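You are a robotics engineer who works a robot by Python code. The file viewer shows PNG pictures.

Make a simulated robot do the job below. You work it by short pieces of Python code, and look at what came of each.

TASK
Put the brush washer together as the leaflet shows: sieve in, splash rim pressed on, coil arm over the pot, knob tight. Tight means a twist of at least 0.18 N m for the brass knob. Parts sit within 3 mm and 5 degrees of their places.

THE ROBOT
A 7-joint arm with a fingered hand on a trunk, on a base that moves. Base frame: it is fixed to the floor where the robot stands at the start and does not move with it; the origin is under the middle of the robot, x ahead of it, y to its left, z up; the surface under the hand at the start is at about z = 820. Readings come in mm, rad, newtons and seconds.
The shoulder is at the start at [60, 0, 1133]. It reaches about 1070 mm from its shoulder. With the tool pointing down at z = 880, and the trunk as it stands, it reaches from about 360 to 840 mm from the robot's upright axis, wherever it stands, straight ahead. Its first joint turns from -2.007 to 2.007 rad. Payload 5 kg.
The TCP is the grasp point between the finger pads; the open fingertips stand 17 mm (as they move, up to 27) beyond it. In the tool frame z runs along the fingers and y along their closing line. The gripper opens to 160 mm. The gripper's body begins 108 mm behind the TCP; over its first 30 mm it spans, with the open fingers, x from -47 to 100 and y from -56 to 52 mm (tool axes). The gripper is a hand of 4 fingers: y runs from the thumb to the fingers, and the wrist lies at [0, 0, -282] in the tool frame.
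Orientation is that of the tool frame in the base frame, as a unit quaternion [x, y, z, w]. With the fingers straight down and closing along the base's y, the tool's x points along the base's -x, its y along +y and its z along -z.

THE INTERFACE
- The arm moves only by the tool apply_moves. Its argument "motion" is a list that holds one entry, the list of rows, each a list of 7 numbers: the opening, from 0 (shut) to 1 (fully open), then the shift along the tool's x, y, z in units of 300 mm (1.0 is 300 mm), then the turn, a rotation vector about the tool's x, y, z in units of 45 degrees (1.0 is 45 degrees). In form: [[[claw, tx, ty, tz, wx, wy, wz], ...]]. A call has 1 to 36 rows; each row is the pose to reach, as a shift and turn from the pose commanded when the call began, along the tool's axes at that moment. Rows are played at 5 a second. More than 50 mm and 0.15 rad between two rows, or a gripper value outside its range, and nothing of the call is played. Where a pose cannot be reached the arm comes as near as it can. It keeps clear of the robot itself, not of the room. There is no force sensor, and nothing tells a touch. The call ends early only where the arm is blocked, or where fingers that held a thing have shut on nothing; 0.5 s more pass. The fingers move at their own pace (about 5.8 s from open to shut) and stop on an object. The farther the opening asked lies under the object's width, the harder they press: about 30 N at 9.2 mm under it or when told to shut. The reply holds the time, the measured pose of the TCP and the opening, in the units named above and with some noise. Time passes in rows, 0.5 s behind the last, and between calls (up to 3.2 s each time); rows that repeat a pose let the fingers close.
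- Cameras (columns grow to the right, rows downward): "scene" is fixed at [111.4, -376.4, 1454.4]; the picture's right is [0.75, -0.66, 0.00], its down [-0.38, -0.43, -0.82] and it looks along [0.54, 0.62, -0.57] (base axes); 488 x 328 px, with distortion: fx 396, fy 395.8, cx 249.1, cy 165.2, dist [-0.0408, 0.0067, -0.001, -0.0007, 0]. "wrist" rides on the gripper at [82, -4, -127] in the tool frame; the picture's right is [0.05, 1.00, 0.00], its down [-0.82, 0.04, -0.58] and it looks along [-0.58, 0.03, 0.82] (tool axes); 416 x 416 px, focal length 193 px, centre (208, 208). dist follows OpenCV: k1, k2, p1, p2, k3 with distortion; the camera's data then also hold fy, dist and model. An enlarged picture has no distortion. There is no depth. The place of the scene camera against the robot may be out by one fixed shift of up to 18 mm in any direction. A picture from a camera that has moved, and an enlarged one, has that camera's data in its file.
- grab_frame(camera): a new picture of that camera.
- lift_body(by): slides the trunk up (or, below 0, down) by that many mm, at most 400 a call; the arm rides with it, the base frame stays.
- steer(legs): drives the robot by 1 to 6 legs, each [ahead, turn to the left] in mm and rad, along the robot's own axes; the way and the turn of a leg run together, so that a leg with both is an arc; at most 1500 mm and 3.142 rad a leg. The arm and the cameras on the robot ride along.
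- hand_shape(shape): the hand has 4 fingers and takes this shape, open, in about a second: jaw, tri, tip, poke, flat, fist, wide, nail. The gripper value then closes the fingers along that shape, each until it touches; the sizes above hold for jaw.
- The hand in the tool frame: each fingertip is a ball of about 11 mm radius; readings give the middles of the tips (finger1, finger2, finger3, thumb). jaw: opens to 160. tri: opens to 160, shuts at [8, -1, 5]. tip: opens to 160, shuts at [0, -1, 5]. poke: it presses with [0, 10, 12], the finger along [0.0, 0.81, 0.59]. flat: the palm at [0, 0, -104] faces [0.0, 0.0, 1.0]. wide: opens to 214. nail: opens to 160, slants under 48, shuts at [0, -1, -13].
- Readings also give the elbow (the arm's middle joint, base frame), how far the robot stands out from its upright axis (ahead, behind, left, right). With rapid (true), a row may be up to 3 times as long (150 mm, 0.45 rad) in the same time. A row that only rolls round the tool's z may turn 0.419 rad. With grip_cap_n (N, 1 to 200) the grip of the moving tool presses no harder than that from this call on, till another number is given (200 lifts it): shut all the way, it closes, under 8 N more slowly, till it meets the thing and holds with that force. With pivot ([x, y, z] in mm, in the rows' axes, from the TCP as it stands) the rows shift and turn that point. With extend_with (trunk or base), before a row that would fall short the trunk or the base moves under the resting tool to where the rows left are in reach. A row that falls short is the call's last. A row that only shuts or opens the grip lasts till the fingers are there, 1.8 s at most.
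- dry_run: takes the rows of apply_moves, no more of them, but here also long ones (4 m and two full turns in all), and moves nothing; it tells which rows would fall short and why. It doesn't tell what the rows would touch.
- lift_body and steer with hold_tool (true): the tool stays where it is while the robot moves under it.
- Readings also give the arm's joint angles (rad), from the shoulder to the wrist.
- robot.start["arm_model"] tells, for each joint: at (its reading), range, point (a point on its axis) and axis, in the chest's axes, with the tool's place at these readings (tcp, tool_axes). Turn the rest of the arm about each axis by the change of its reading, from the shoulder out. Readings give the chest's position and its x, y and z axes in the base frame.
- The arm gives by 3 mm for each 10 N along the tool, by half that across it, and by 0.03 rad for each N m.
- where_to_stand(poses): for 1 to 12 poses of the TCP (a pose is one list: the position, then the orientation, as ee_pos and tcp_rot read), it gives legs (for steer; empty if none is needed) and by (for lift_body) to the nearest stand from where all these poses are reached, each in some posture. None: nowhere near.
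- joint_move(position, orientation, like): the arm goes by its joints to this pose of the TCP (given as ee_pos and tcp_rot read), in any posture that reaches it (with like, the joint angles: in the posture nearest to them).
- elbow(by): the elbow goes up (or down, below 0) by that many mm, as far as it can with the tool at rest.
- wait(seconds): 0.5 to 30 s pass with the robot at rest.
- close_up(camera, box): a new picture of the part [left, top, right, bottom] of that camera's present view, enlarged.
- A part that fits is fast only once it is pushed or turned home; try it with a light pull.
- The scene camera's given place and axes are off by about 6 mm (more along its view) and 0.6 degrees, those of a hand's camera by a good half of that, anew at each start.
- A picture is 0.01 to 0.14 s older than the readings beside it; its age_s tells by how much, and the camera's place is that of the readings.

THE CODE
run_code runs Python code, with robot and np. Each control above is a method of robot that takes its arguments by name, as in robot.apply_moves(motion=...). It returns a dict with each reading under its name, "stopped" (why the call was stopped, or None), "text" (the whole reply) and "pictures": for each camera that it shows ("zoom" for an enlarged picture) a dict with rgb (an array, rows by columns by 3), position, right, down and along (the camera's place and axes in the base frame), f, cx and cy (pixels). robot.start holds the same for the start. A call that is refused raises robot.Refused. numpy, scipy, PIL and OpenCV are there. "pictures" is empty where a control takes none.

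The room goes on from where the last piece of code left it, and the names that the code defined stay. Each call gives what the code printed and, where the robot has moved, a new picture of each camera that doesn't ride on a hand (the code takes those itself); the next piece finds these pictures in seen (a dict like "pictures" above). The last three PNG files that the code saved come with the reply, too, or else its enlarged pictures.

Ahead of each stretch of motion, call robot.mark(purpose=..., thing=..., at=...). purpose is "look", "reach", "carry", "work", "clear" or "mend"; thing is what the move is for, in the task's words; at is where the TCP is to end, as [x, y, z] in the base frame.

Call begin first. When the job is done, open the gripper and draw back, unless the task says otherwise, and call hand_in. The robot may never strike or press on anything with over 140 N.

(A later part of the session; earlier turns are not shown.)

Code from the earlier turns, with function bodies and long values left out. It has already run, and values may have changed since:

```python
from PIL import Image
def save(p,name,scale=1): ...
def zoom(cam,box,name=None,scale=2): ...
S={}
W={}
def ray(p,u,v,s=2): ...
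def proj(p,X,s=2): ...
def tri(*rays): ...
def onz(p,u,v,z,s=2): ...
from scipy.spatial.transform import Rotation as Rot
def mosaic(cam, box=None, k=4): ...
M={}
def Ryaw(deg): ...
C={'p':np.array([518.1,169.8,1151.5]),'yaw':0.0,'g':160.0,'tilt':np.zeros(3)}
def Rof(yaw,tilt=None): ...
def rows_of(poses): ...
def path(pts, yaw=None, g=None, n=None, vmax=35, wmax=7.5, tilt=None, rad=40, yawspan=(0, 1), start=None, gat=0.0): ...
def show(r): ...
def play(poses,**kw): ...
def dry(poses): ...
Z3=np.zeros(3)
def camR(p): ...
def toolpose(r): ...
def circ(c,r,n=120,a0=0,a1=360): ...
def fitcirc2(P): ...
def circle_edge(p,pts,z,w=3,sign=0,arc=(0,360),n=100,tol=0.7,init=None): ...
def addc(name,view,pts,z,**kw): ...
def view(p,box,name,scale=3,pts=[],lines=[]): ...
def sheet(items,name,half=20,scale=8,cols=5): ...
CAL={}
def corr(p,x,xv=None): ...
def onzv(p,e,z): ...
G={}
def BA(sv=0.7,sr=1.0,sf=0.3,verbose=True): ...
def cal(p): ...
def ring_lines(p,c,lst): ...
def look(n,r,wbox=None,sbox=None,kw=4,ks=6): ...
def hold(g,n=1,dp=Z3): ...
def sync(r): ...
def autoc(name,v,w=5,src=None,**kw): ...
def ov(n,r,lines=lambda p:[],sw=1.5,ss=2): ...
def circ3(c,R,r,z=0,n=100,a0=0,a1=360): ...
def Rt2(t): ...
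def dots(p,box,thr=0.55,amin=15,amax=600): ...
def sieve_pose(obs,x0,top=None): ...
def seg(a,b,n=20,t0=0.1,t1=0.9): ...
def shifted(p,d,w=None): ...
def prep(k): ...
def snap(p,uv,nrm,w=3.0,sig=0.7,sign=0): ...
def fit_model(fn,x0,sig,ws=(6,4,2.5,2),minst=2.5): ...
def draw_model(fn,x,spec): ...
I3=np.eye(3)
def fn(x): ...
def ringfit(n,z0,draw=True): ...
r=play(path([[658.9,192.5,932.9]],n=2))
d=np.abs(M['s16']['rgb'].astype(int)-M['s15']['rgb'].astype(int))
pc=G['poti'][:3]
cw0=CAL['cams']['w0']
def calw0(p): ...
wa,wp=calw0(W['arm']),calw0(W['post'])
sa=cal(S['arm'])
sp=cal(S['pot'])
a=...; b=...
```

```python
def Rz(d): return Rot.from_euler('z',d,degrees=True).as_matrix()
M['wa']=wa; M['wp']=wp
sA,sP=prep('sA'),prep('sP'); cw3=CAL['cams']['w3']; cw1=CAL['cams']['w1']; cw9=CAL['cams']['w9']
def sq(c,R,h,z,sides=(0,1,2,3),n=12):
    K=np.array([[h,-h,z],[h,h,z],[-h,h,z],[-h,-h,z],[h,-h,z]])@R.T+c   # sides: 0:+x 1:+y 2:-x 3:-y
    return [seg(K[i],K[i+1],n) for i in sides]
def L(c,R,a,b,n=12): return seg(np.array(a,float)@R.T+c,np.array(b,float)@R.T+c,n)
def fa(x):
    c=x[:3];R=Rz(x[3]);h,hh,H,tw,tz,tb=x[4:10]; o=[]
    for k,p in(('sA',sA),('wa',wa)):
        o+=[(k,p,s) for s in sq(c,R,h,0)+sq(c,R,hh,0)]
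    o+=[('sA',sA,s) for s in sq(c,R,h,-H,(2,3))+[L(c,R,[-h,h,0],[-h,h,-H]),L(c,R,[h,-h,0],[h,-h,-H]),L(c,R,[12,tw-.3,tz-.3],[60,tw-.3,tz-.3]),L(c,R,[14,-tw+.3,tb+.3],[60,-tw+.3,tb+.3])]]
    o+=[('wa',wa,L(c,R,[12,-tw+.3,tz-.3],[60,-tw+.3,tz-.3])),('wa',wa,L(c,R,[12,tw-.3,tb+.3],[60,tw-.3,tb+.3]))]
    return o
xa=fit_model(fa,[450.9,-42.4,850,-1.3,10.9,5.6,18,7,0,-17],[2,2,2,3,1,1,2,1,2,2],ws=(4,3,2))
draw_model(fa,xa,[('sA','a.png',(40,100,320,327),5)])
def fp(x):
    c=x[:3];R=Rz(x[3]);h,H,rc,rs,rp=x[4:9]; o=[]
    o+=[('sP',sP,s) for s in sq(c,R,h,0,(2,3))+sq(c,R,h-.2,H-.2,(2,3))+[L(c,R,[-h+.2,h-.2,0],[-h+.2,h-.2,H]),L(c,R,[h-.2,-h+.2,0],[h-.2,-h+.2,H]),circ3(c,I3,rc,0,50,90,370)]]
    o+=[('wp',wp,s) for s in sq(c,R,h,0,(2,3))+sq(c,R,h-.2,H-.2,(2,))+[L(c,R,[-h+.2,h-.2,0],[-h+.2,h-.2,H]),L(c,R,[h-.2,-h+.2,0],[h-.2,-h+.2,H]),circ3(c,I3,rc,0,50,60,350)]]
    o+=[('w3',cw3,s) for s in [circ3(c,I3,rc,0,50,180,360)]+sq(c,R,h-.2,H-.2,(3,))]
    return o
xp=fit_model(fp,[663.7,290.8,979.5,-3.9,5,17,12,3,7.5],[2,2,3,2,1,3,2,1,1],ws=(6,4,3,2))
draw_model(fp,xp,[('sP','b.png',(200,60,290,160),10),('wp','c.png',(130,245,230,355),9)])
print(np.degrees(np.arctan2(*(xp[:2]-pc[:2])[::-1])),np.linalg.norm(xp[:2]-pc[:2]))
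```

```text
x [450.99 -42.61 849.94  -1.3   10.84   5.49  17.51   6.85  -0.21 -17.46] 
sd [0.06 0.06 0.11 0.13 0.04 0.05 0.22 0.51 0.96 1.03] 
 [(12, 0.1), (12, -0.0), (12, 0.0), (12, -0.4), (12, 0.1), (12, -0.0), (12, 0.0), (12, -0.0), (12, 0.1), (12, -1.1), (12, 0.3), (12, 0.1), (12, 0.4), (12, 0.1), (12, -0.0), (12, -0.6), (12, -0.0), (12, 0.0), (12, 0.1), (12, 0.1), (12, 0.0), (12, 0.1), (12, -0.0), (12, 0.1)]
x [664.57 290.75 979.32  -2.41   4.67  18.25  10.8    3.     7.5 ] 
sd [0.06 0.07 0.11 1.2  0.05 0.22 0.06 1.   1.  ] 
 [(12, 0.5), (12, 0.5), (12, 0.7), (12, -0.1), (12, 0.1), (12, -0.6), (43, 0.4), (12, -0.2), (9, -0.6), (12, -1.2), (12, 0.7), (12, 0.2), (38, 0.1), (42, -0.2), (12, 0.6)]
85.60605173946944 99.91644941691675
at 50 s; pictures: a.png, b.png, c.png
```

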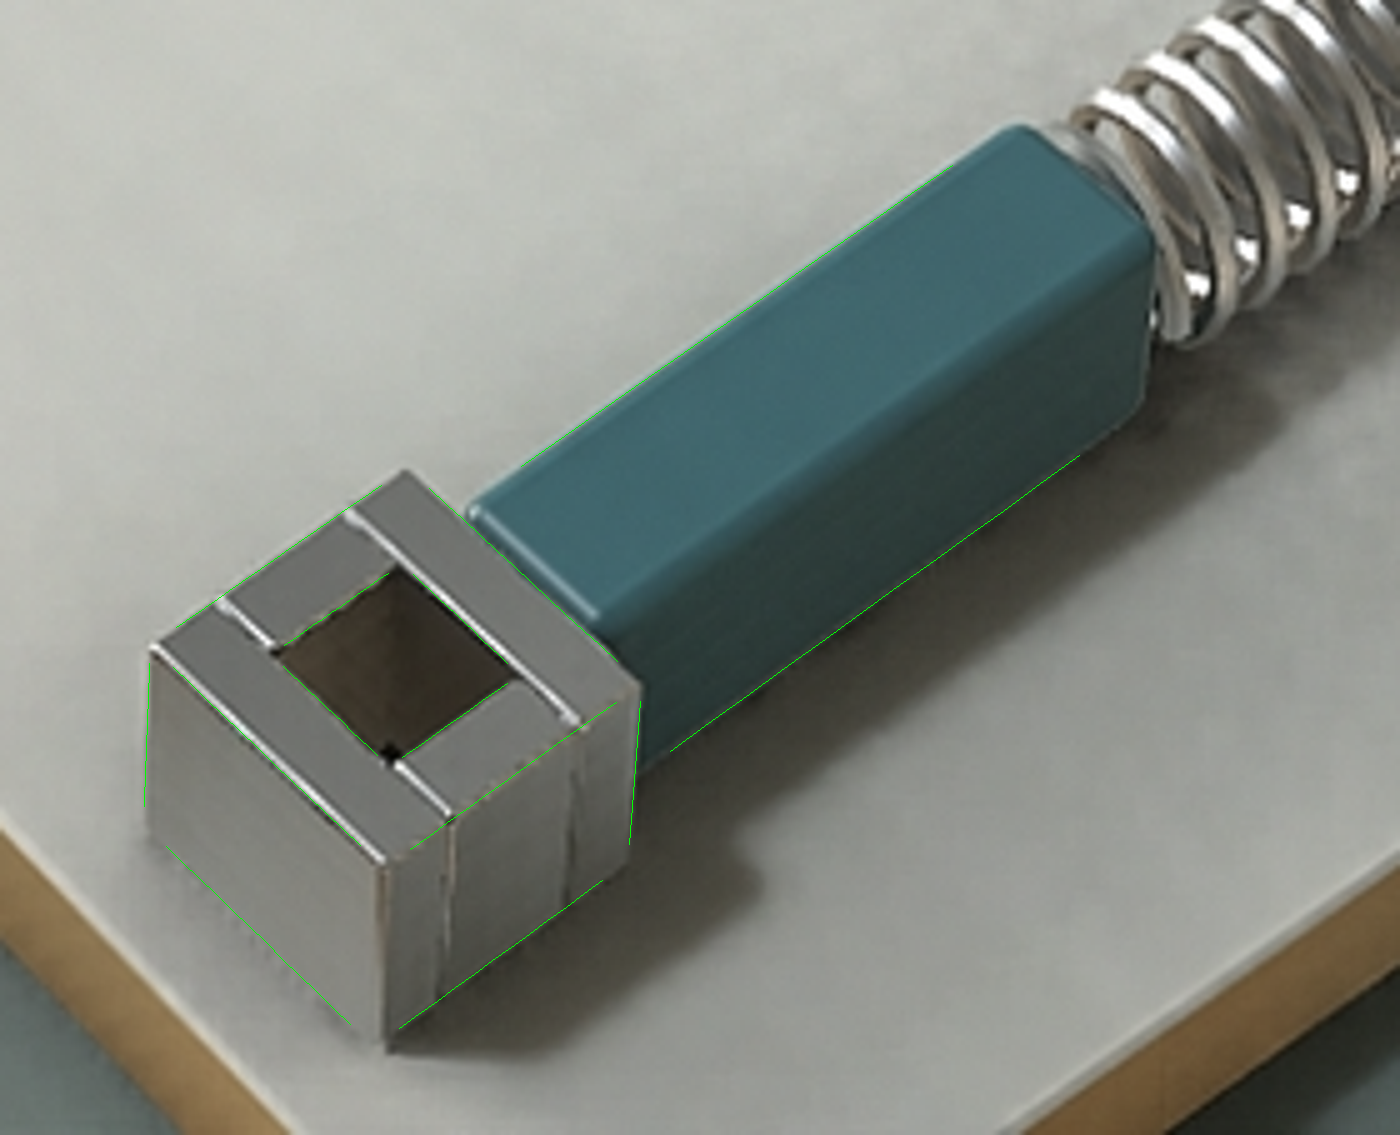

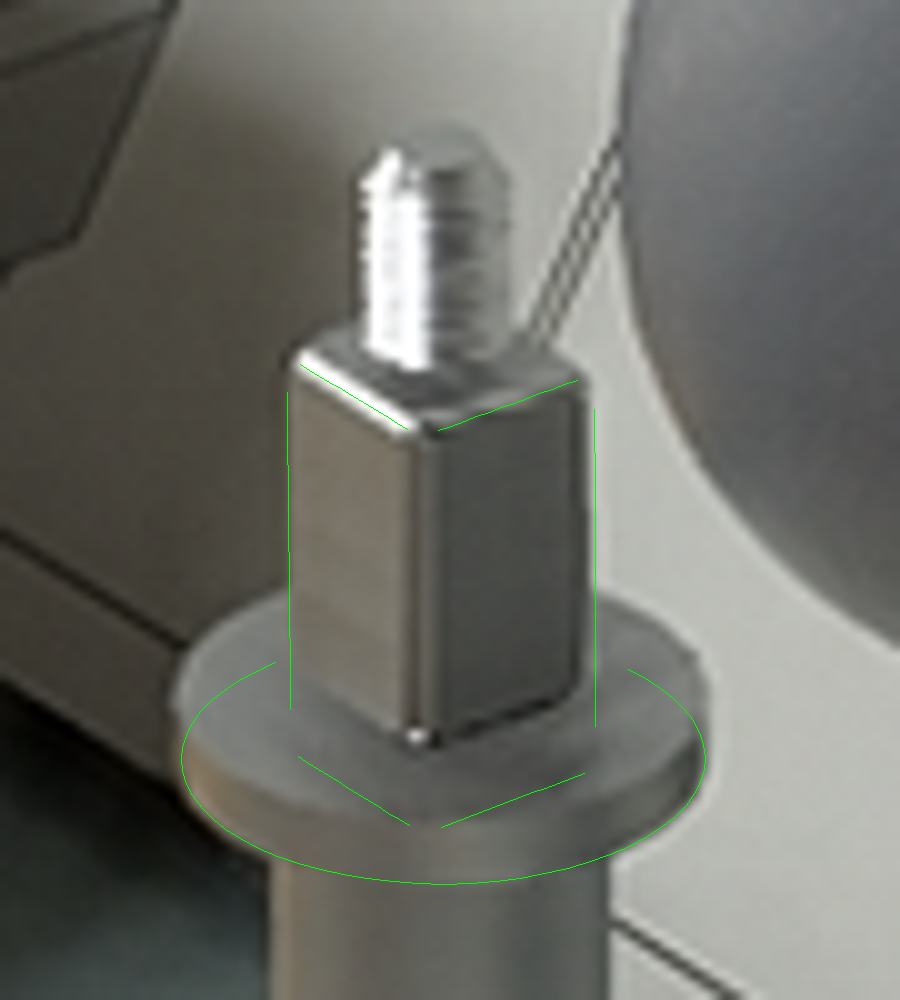

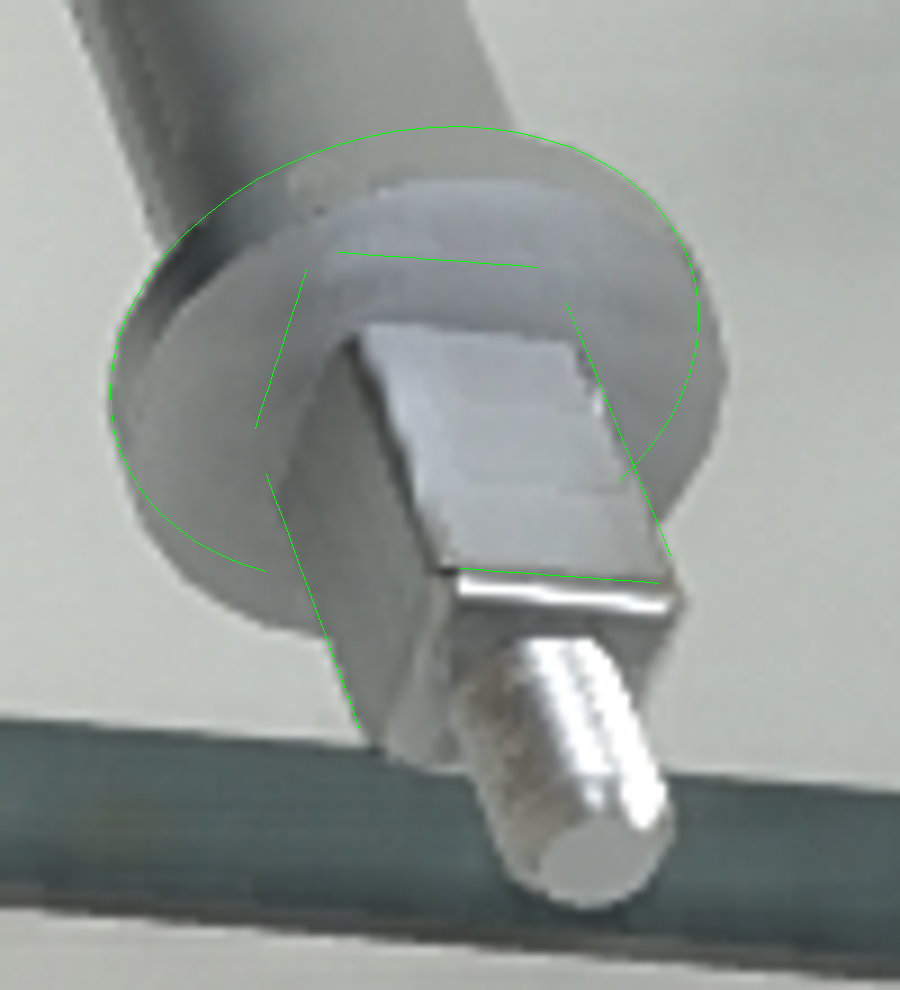

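```python
robot.mark(purpose='clear',thing='splash rim',at=[658.9,192.5,975])
r=play([(np.array([658.9,192.5,931]),-75,122,C['tilt'])])
robot.mark(purpose='reach',thing='coil arm',at=[504,-43,851])
r=play(path([[658.9,192.5,985],[504.3,-42.8,970],[504.3,-42.8,878]],yaw=-1.3,tilt=Z3,g=34,n=24,rad=40,yawspan=(0.15,0.85),gat=0.12))
look(17,r,[104,60,312,268],[252,200,333,297])
def arm_lines(p,c,R): return [proj(p,s,1) for s in sq(c,R,10.85,0)+sq(c,R,5.5,0)+[L(c,R,[11,7,0],[61,7,0]),L(c,R,[11,-7,0],[61,-7,0])]]
ov(17,r,lambda p:arm_lines(p,xa[:3],Rz(xa[3])),sw=1.4)
```

```text
stopped None t 50.4 ee [657.7, 193.3, 931.2] cmd [658.9 192.5 931. ] yaw -75.0 roterr deg [0.22 0.14 0.12] grip 95.2 
 tips [[30.0, 54.6, 5.8], [0.3, 63.2, 5.7], [-28.9, 55.4, 5.5], [0.6, -66.9, 4.2]] 
 q [-0.302, 0.7, 0.016, 1.473, -0.318, 1.124, -0.25] chest [0.1, 0.2, 1133.1]
stopped None t 55.6 ee [502.3, -44.3, 877.1] cmd [504.3 -42.8 878. ] yaw -1.3 roterr deg [ 0.11 -0.   -0.08] grip 32.9 
 tips [[29.6, 26.6, 5.8], [0.1, 27.9, 5.5], [-30.4, 26.9, 6.0], [-0.8, -29.8, 4.1]] 
 q [0.222, 0.435, 0.138, 2.133, -0.274, 0.675, -1.733] chest [0.2, -0.0, 1133.2]
cam in tool [  80.83   -3.68 -128.91]
[[473.35 -16.99 871.35]
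 [502.87 -16.39 871.66]
 [533.34 -18.13 871.15]
 [502.38 -74.1  872.94]]
at 56 s; pictures: scene, a.png, b.png
```

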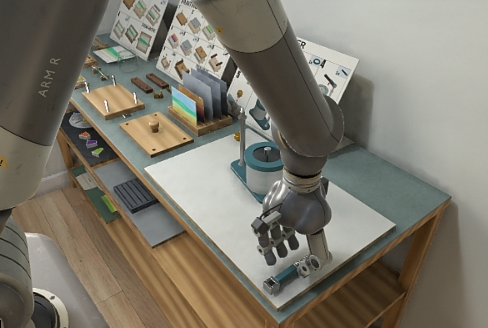

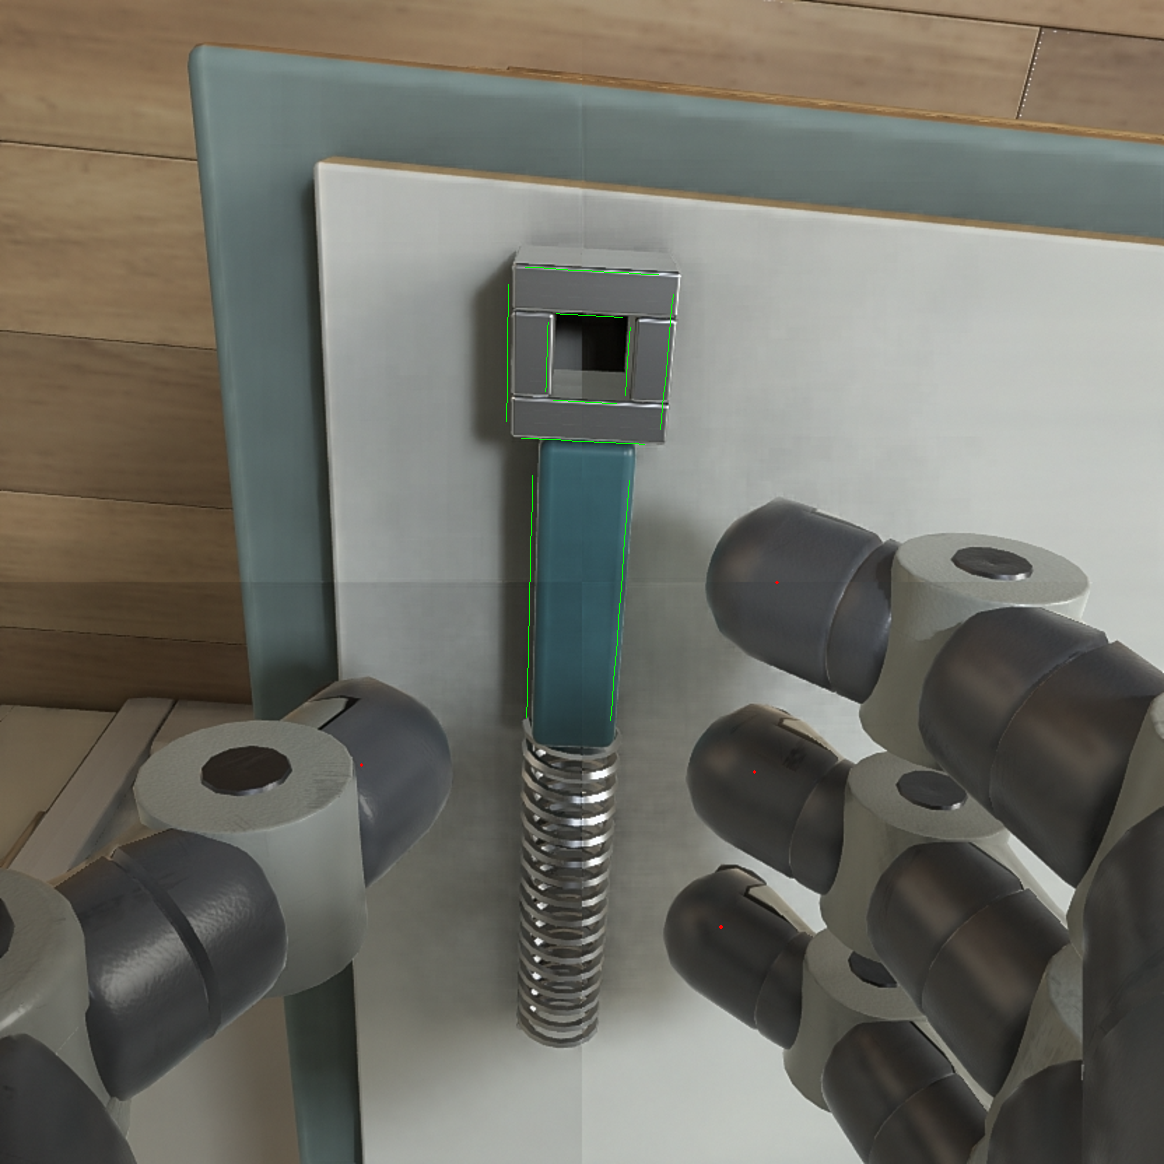

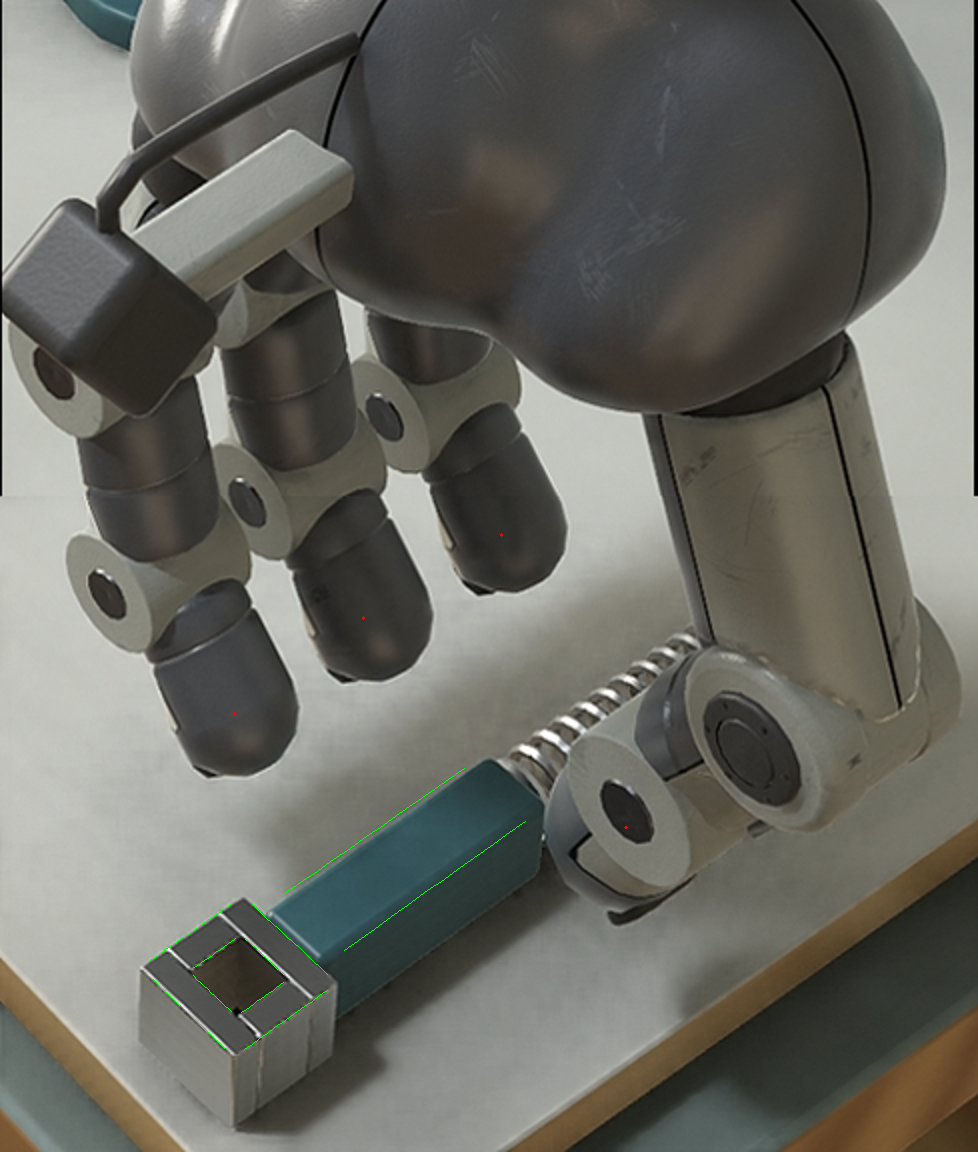

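```python
r=play(path([[504.5,-42.3,851.8]],g=26,n=5)+[(np.array([504.5,-42.3,851.8]),-1.3,0,Z3)]*2,grip_cap_n=10)
look(18,r,[104,60,312,268],[252,220,333,297])
ov(18,r,lambda p:arm_lines(p,xa[:3],Rz(xa[3])),sw=1.4)
```

```text
stopped None t 58.3 ee [504.7, -41.9, 852.7] cmd [504.5 -42.3 851.8] yaw -1.3 roterr deg [ 0.11 -0.12  0.04] grip 10.4 
 tips [[29.6, 14.2, 5.7], [-0.2, 14.3, 5.4], [-30.4, 14.8, 6.7], [0.1, -19.2, 3.9]] 
 q [0.213, 0.492, 0.131, 2.131, -0.272, 0.609, -1.7] chest [0.2, 0.1, 1133.2]
cam in tool [  80.66   -4.82 -127.27]
[[475.43 -27.04 846.97]
 [505.23 -27.6  847.33]
 [535.43 -27.76 846.09]
 [504.19 -61.09 848.76]]
at 58 s; pictures: scene, a.png, b.png
```

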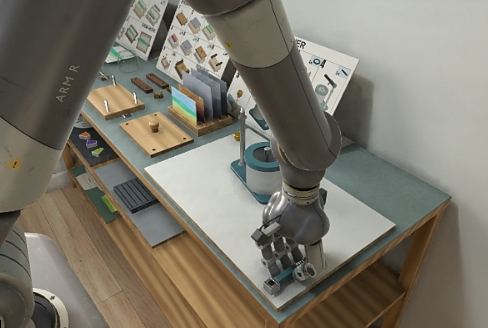

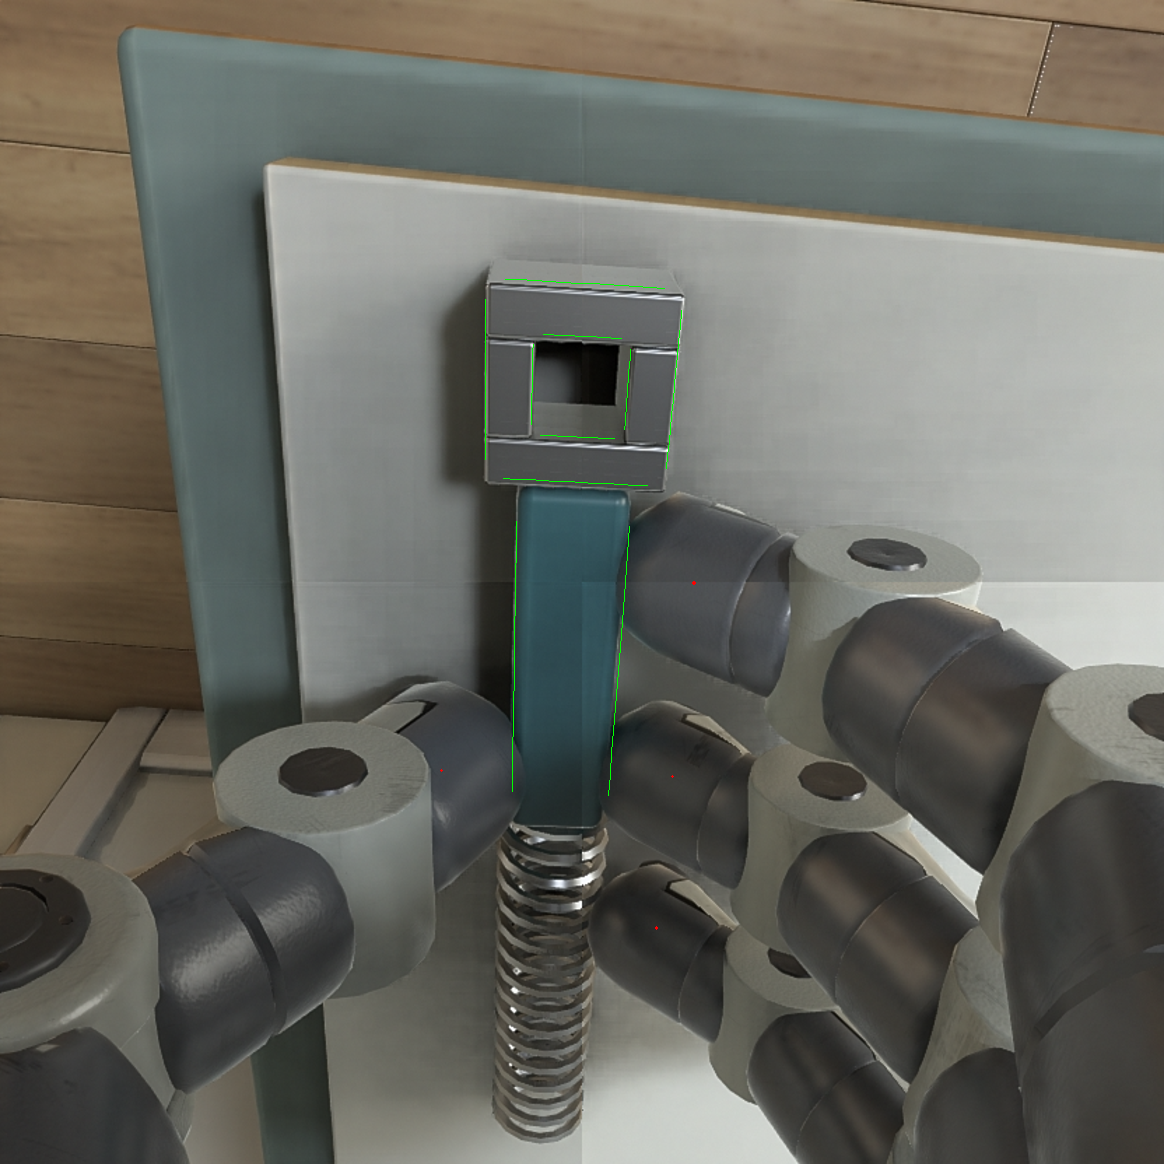

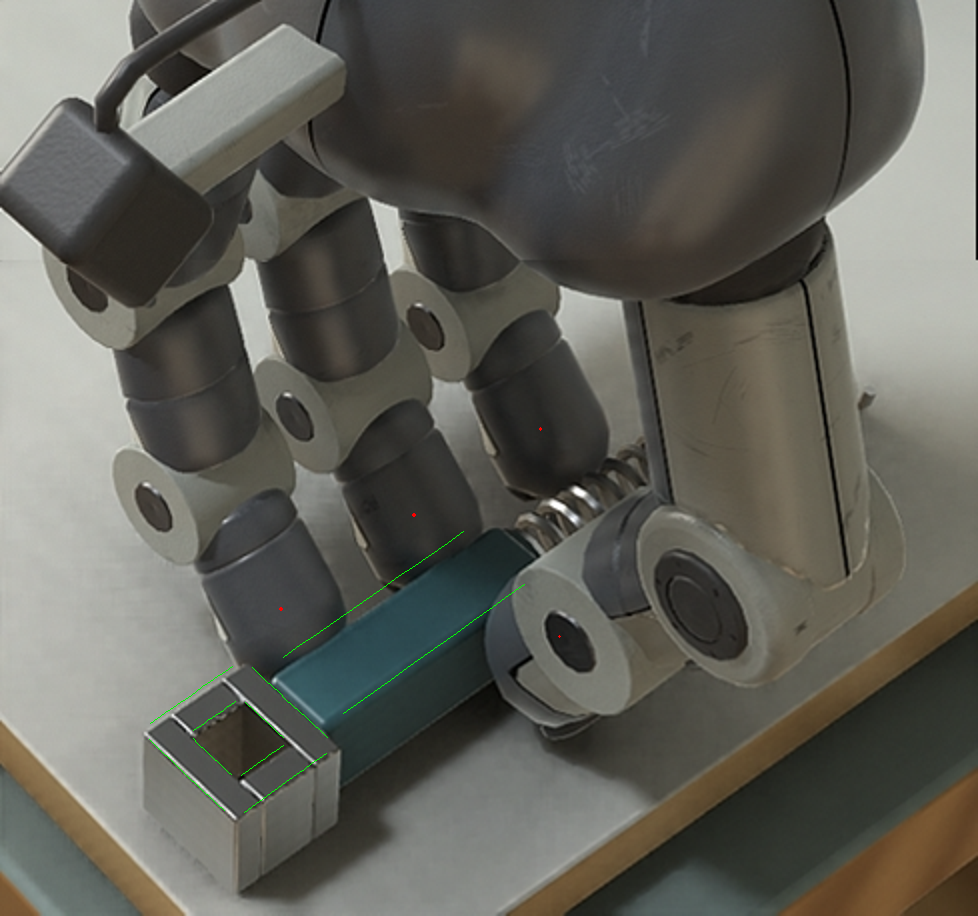

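```python
robot.mark(purpose='carry',thing='coil arm',at=[661.5,238,1002])
r=play(path([[504.5,-42.3,870]],n=4))
look(19,r,[104,60,312,268],[252,220,333,297])
def arm_curves_w(c,R): return sq(c,R,10.85,0,(1,3,0))+sq(c,R,5.5,0,(2,))+sq(c,R,5.5,-18,(0,))+sq(c,R,10.85,-18,(2,))+[L(c,R,[14,6.9,-1],[48,6.9,-1]),L(c,R,[14,-6.9,-1],[45,-6.9,-1])]
ov(19,r,lambda p:arm_lines(p,xa[:3]+[0,-1,18],Rz(xa[3])),sw=1.4)
```

```text
stopped None t 59.4 ee [505.1, -42.2, 870.2] cmd [504.5 -42.3 870. ] yaw -1.3 roterr deg [ 0.11 -0.12  0.04] grip 10.5 
 tips [[29.6, 14.2, 5.7], [-0.2, 14.3, 5.4], [-30.4, 14.8, 6.7], [0.1, -19.2, 3.9]] 
 q [0.218, 0.454, 0.14, 2.129, -0.278, 0.654, -1.717] chest [0.2, 0.1, 1133.2]
cam in tool [  81.95   -5.15 -127.67]
[[475.83 -27.34 864.47]
 [505.63 -27.9  864.83]
 [535.83 -28.06 863.59]
 [504.59 -61.39 866.26]]
at 59 s; pictures: scene, a.png, b.png
```

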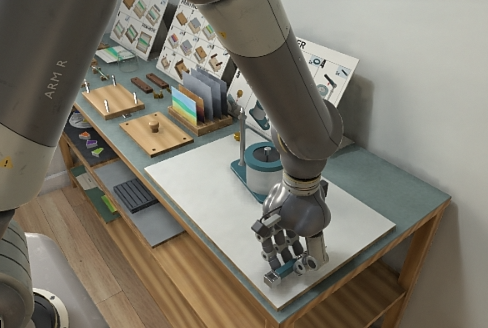

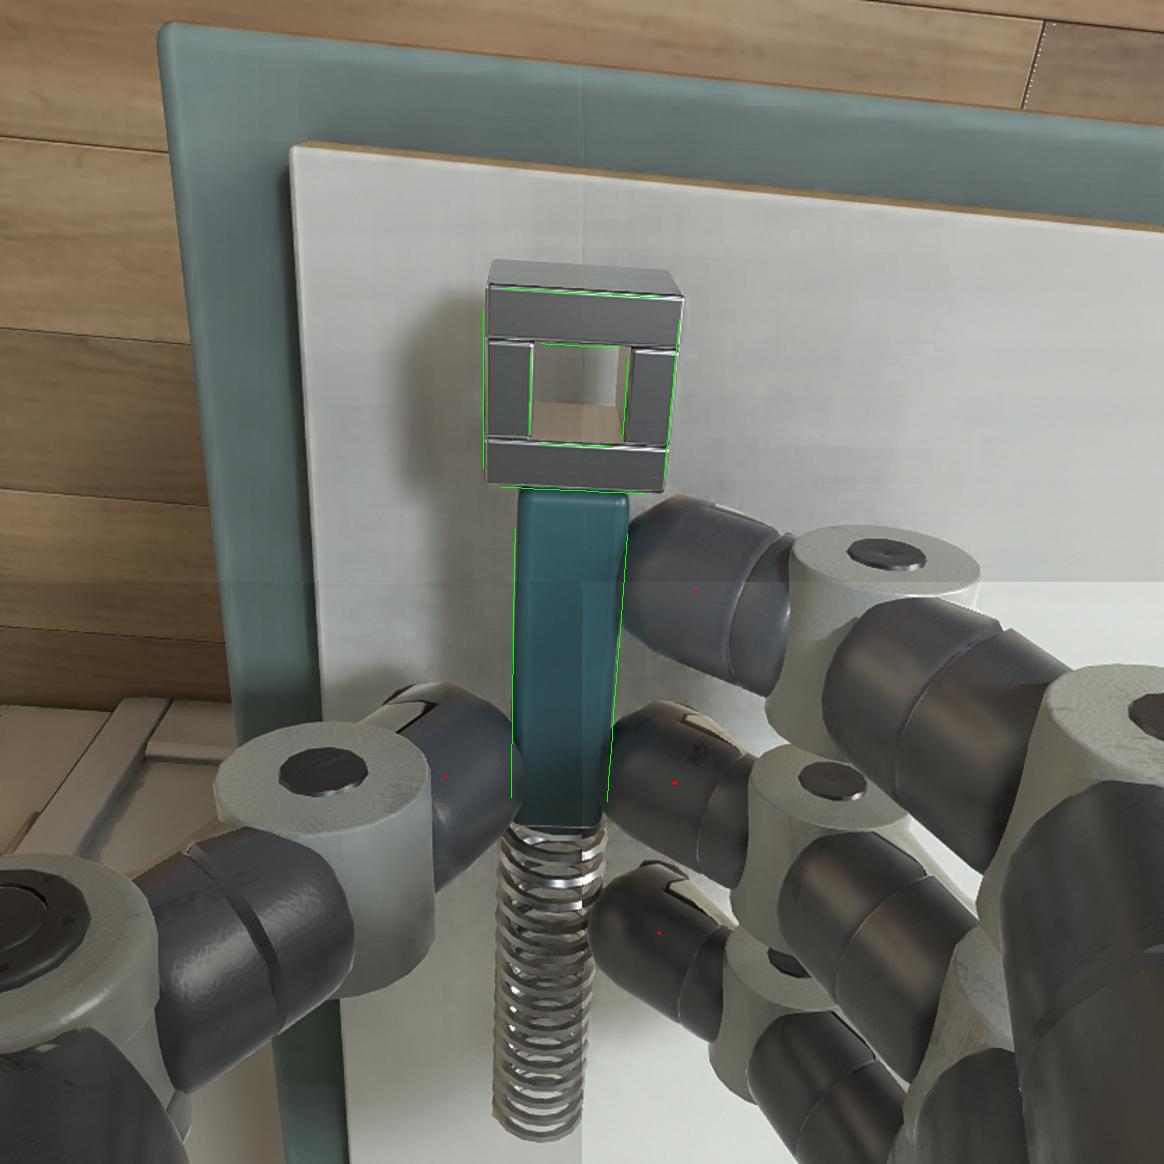

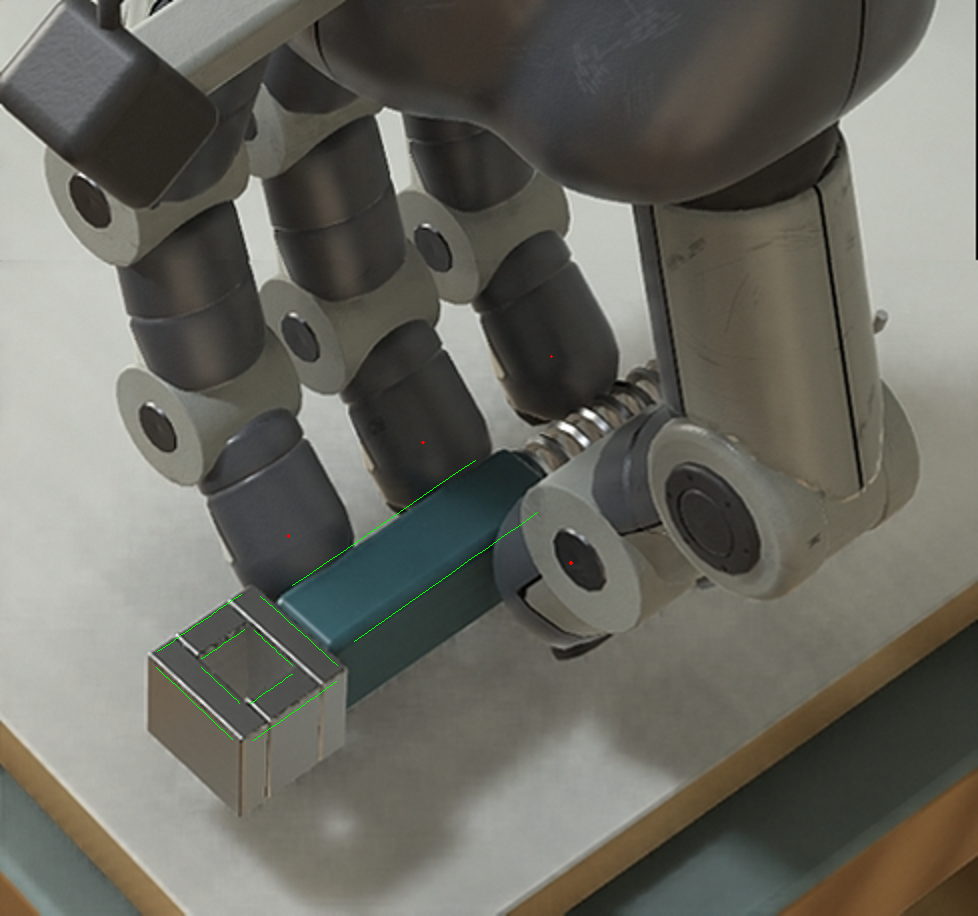

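```python
ps=path([[504.5,-42.3,930],[620,160,1052],[663,237.6,1052],[663,237.6,1033]],yaw=-94.1,n=23,rad=50,yawspan=(0.05,0.85))
dry(ps)
r=play(ps)
look(20,r,[156,80,260,260],[215,85,296,160],kw=6)
def post_curves(c=None):
    c=np.array([664.6,290.8,982.3]) if c is None else c; R=Rz(-4.4)
    return sq(c,R,4.6,16)+[circ3(c,I3,10.9,0),circ3(c,I3,2.2,26)]
ov(20,r,lambda p:[proj(p,s,1) for s in post_curves()],sw=1.4,ss=3)
```

```text
every row is in reach
fingertips at the last pose, as now bent (base frame): [[679.0, 266.0, 1028.0], [677.0, 236.0, 1028.0], [676.0, 206.0, 1027.0], [644.0, 238.0, 1030.0]]
stopped None t 64.3 ee [662.5, 237.9, 1034.9] cmd [ 663.   237.6 1033. ] yaw -94.1 roterr deg [ 0.08 -0.08 -0.03] grip 10.5 
 tips [[29.6, 14.2, 5.7], [-0.2, 14.3, 5.4], [-30.4, 14.8, 6.7], [0.1, -19.2, 3.9]] 
 q [-0.403, 0.649, -0.045, 1.279, -0.38, 1.436, 0.017] chest [0.1, 0.1, 1133.3]
cam in tool [  81.28   -4.28 -127.49]
[[ 678.81  266.41 1029.26]
 [ 676.76  236.68 1029.52]
 [ 675.08  206.52 1028.18]
 [ 643.36  239.39 1030.97]]
at 64 s; pictures: scene, a.png, b.png
```

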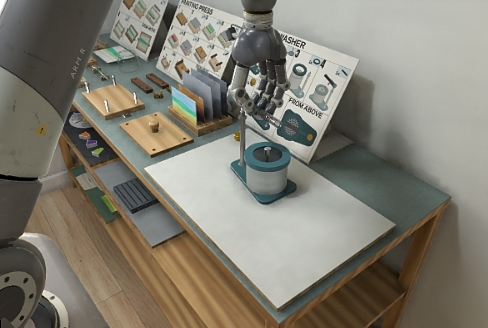

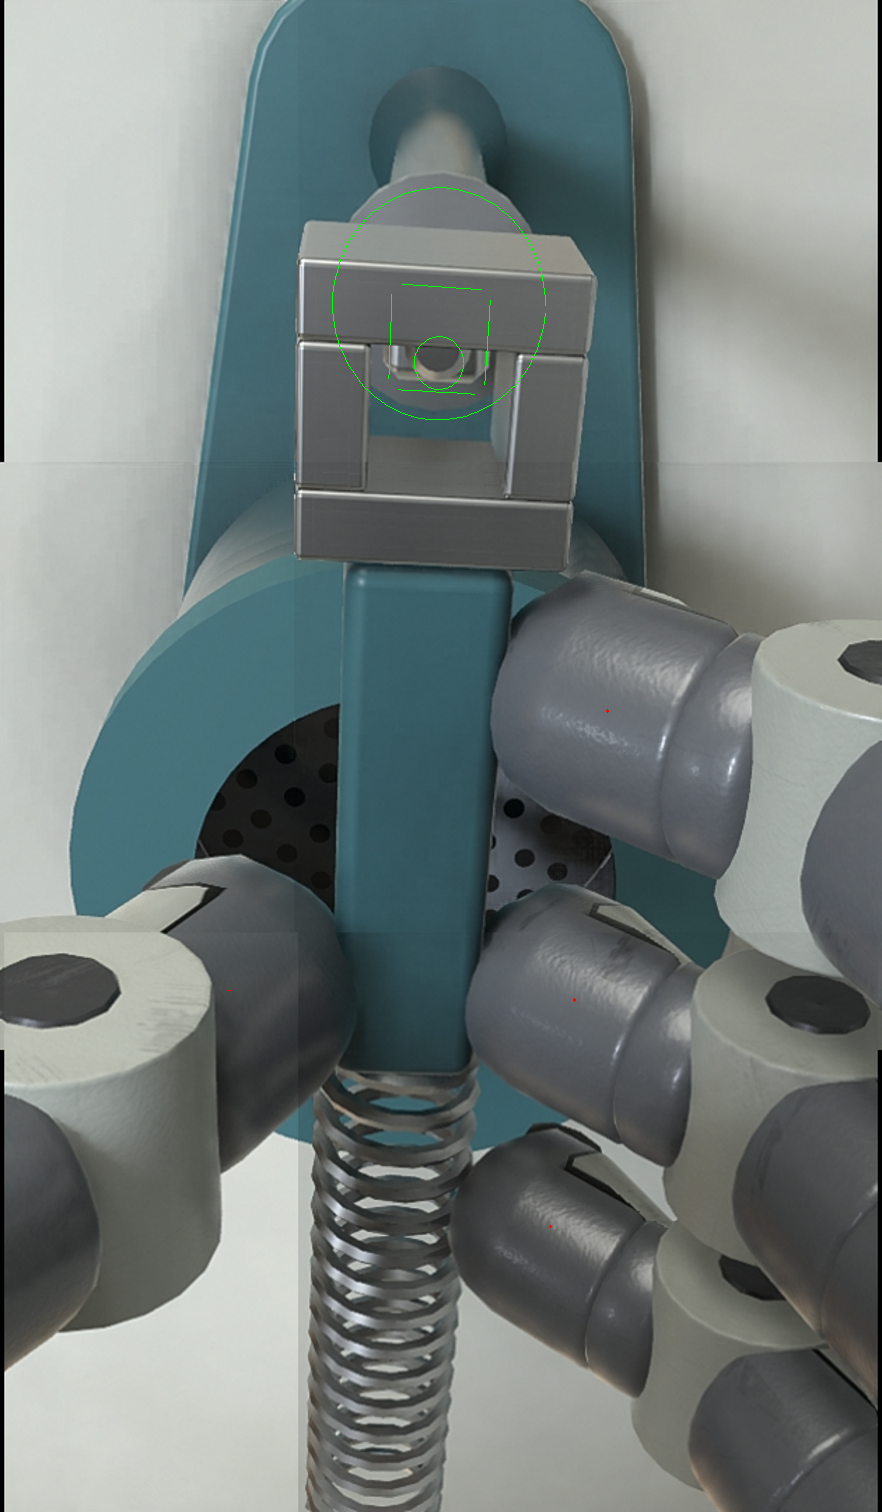

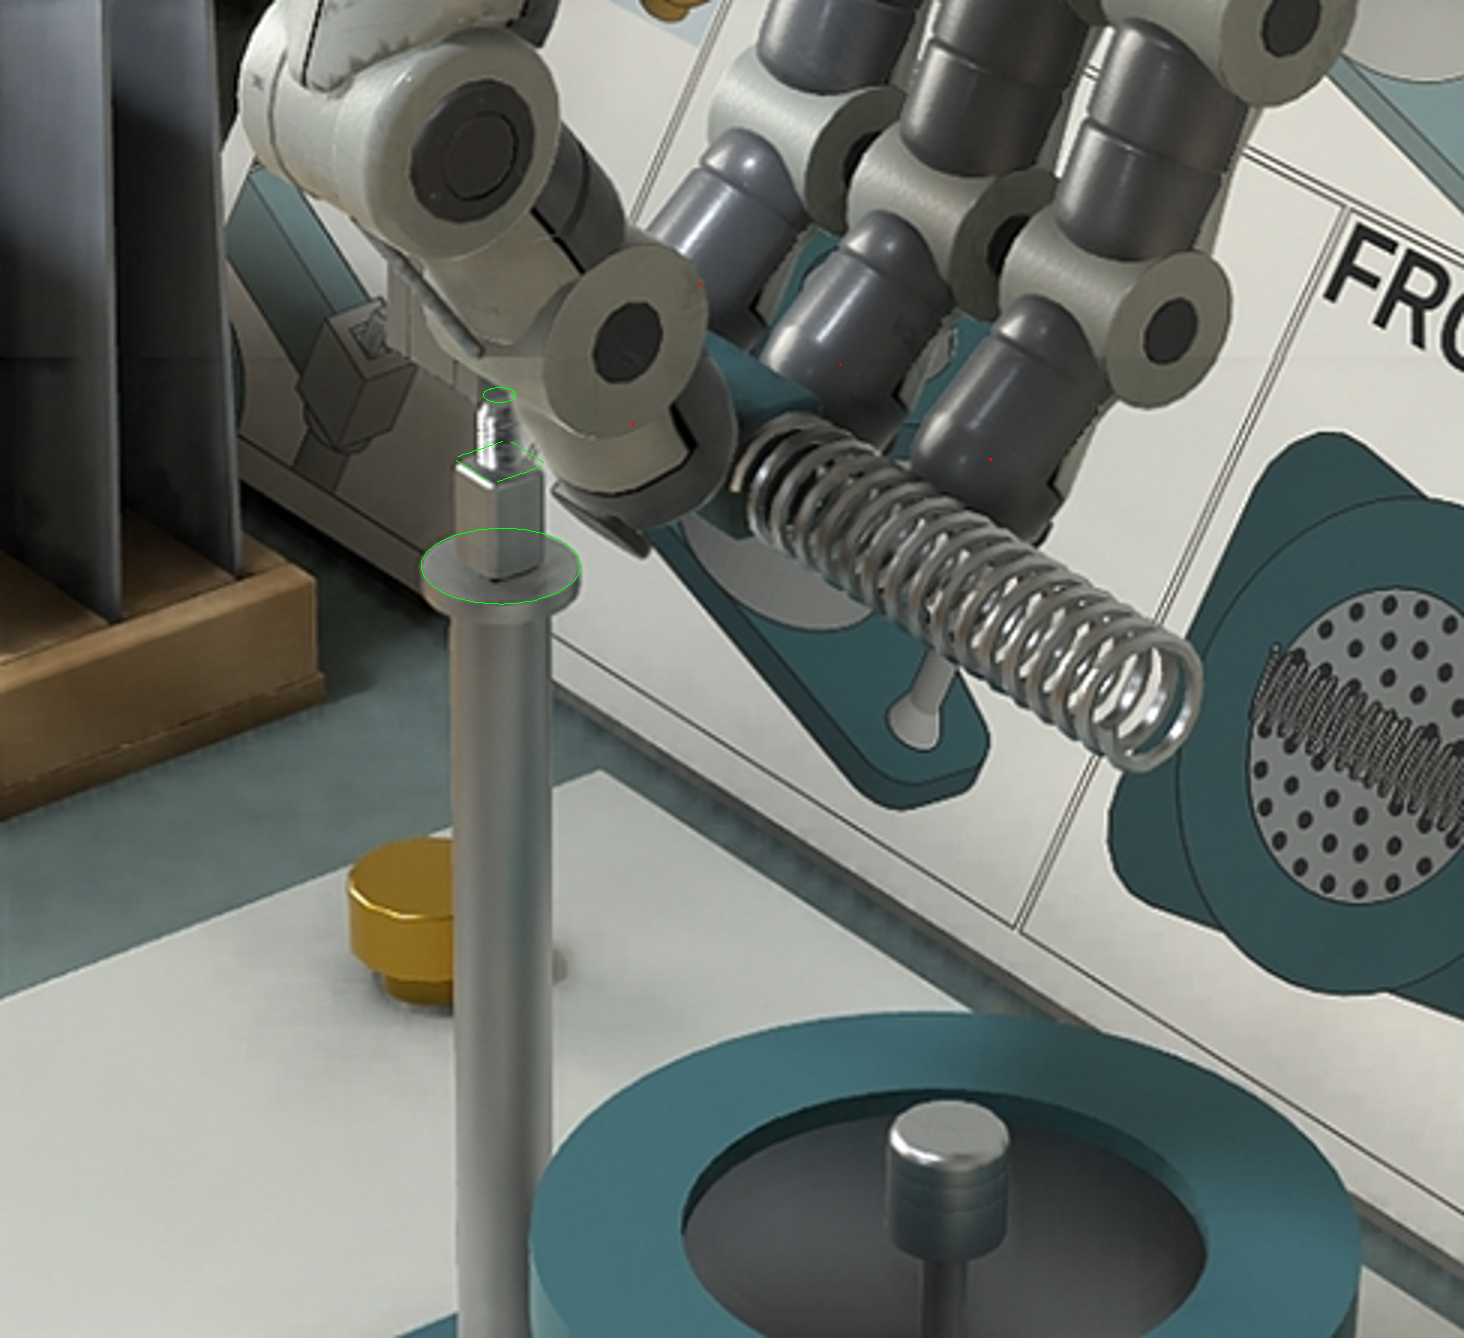

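```python
PC=np.array([664.6,290.8,982.3]); RP=Rz(-4.4)
def hubfit(n,z0,x0cam=(0,-1,0),through=True):
    kw,ks='w%d'%n,'s%d'%n; pw,psn=prep(kw),prep(ks)
    def fn(x):
        c=PC+x[:3]; R=Rt2(x[3:5])@Rz(-94.4+x[5]); w=shifted(pw,x[6:9],x[9:12])
        cur=sq(c,R,10.85,0,(1,3,0))+sq(c,R,5.5,0,(2,))+sq(c,R,10.85,-17.7,(2,))+[L(c,R,[14,-6.9,-1],[45,-6.9,-1]),L(c,R,[33,6.9,-1],[47,6.9,-1])]
        if through: cur+=sq(c,R,5.5,-17.7,(0,1,3))+[circ3(PC,I3,10.85,0,30,40,135),circ3(PC,I3,10.85,0,20,240,295)]+sq(PC,RP,4.6,15.3,(3,))
        cur+=[circ3(pc,I3,55.05,4.3,30,105,185),circ3(pc,I3,35,4.3,30,110,165)]
        o=[(kw,w,s) for s in cur]
        o+=[(ks,psn,L(c,R,[-10.85,-10.85,-18],[-10.85,-10.85,-8])),(ks,psn,L(c,R,[-10.85,-10.85,-18],[10.85,-10.85,-18])),(ks,psn,L(c,R,[33,6.7,-.3],[58,6.7,-.3]))]
        return o
    x=fit_model(fn,[0,-0.5,z0,0,0,0,*x0cam,0,0,0],[2,2,2,1.5,1.5,2,1.5,1.5,1.5,1.5,1.5,1.5],ws=(8,6,4,2.5,2))
    draw_model(fn,x,[(kw,'a.png',(30,50,530,700),2.4),(ks,'b.png',(100,50,300,250),5)]); return x
hubfit(20,49.5)
```

```text
x [ 0.19 -0.49 50.    0.55  2.86 -0.57  0.25 -1.26 -1.71 -0.95  0.99 -1.5 ] 
sd [0.12 0.08 0.21 0.16 0.19 0.11 0.25 0.18 0.28 1.05 1.32 1.11] 
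 [(12, -0.1), (12, -0.4), (12, -0.2), (12, 0.0), (12, 0.0), (12, 0.4), (12, -0.7), (12, 0.2), (9, 0.1), (8, 0.1), (30, 0.6), (20, 0.4), (12, 1.4), (30, -0.2), (30, 0.1), (12, 0.1), (12, -0.6), (12, 0.5)]
at 64 s; pictures: a.png, b.png
```

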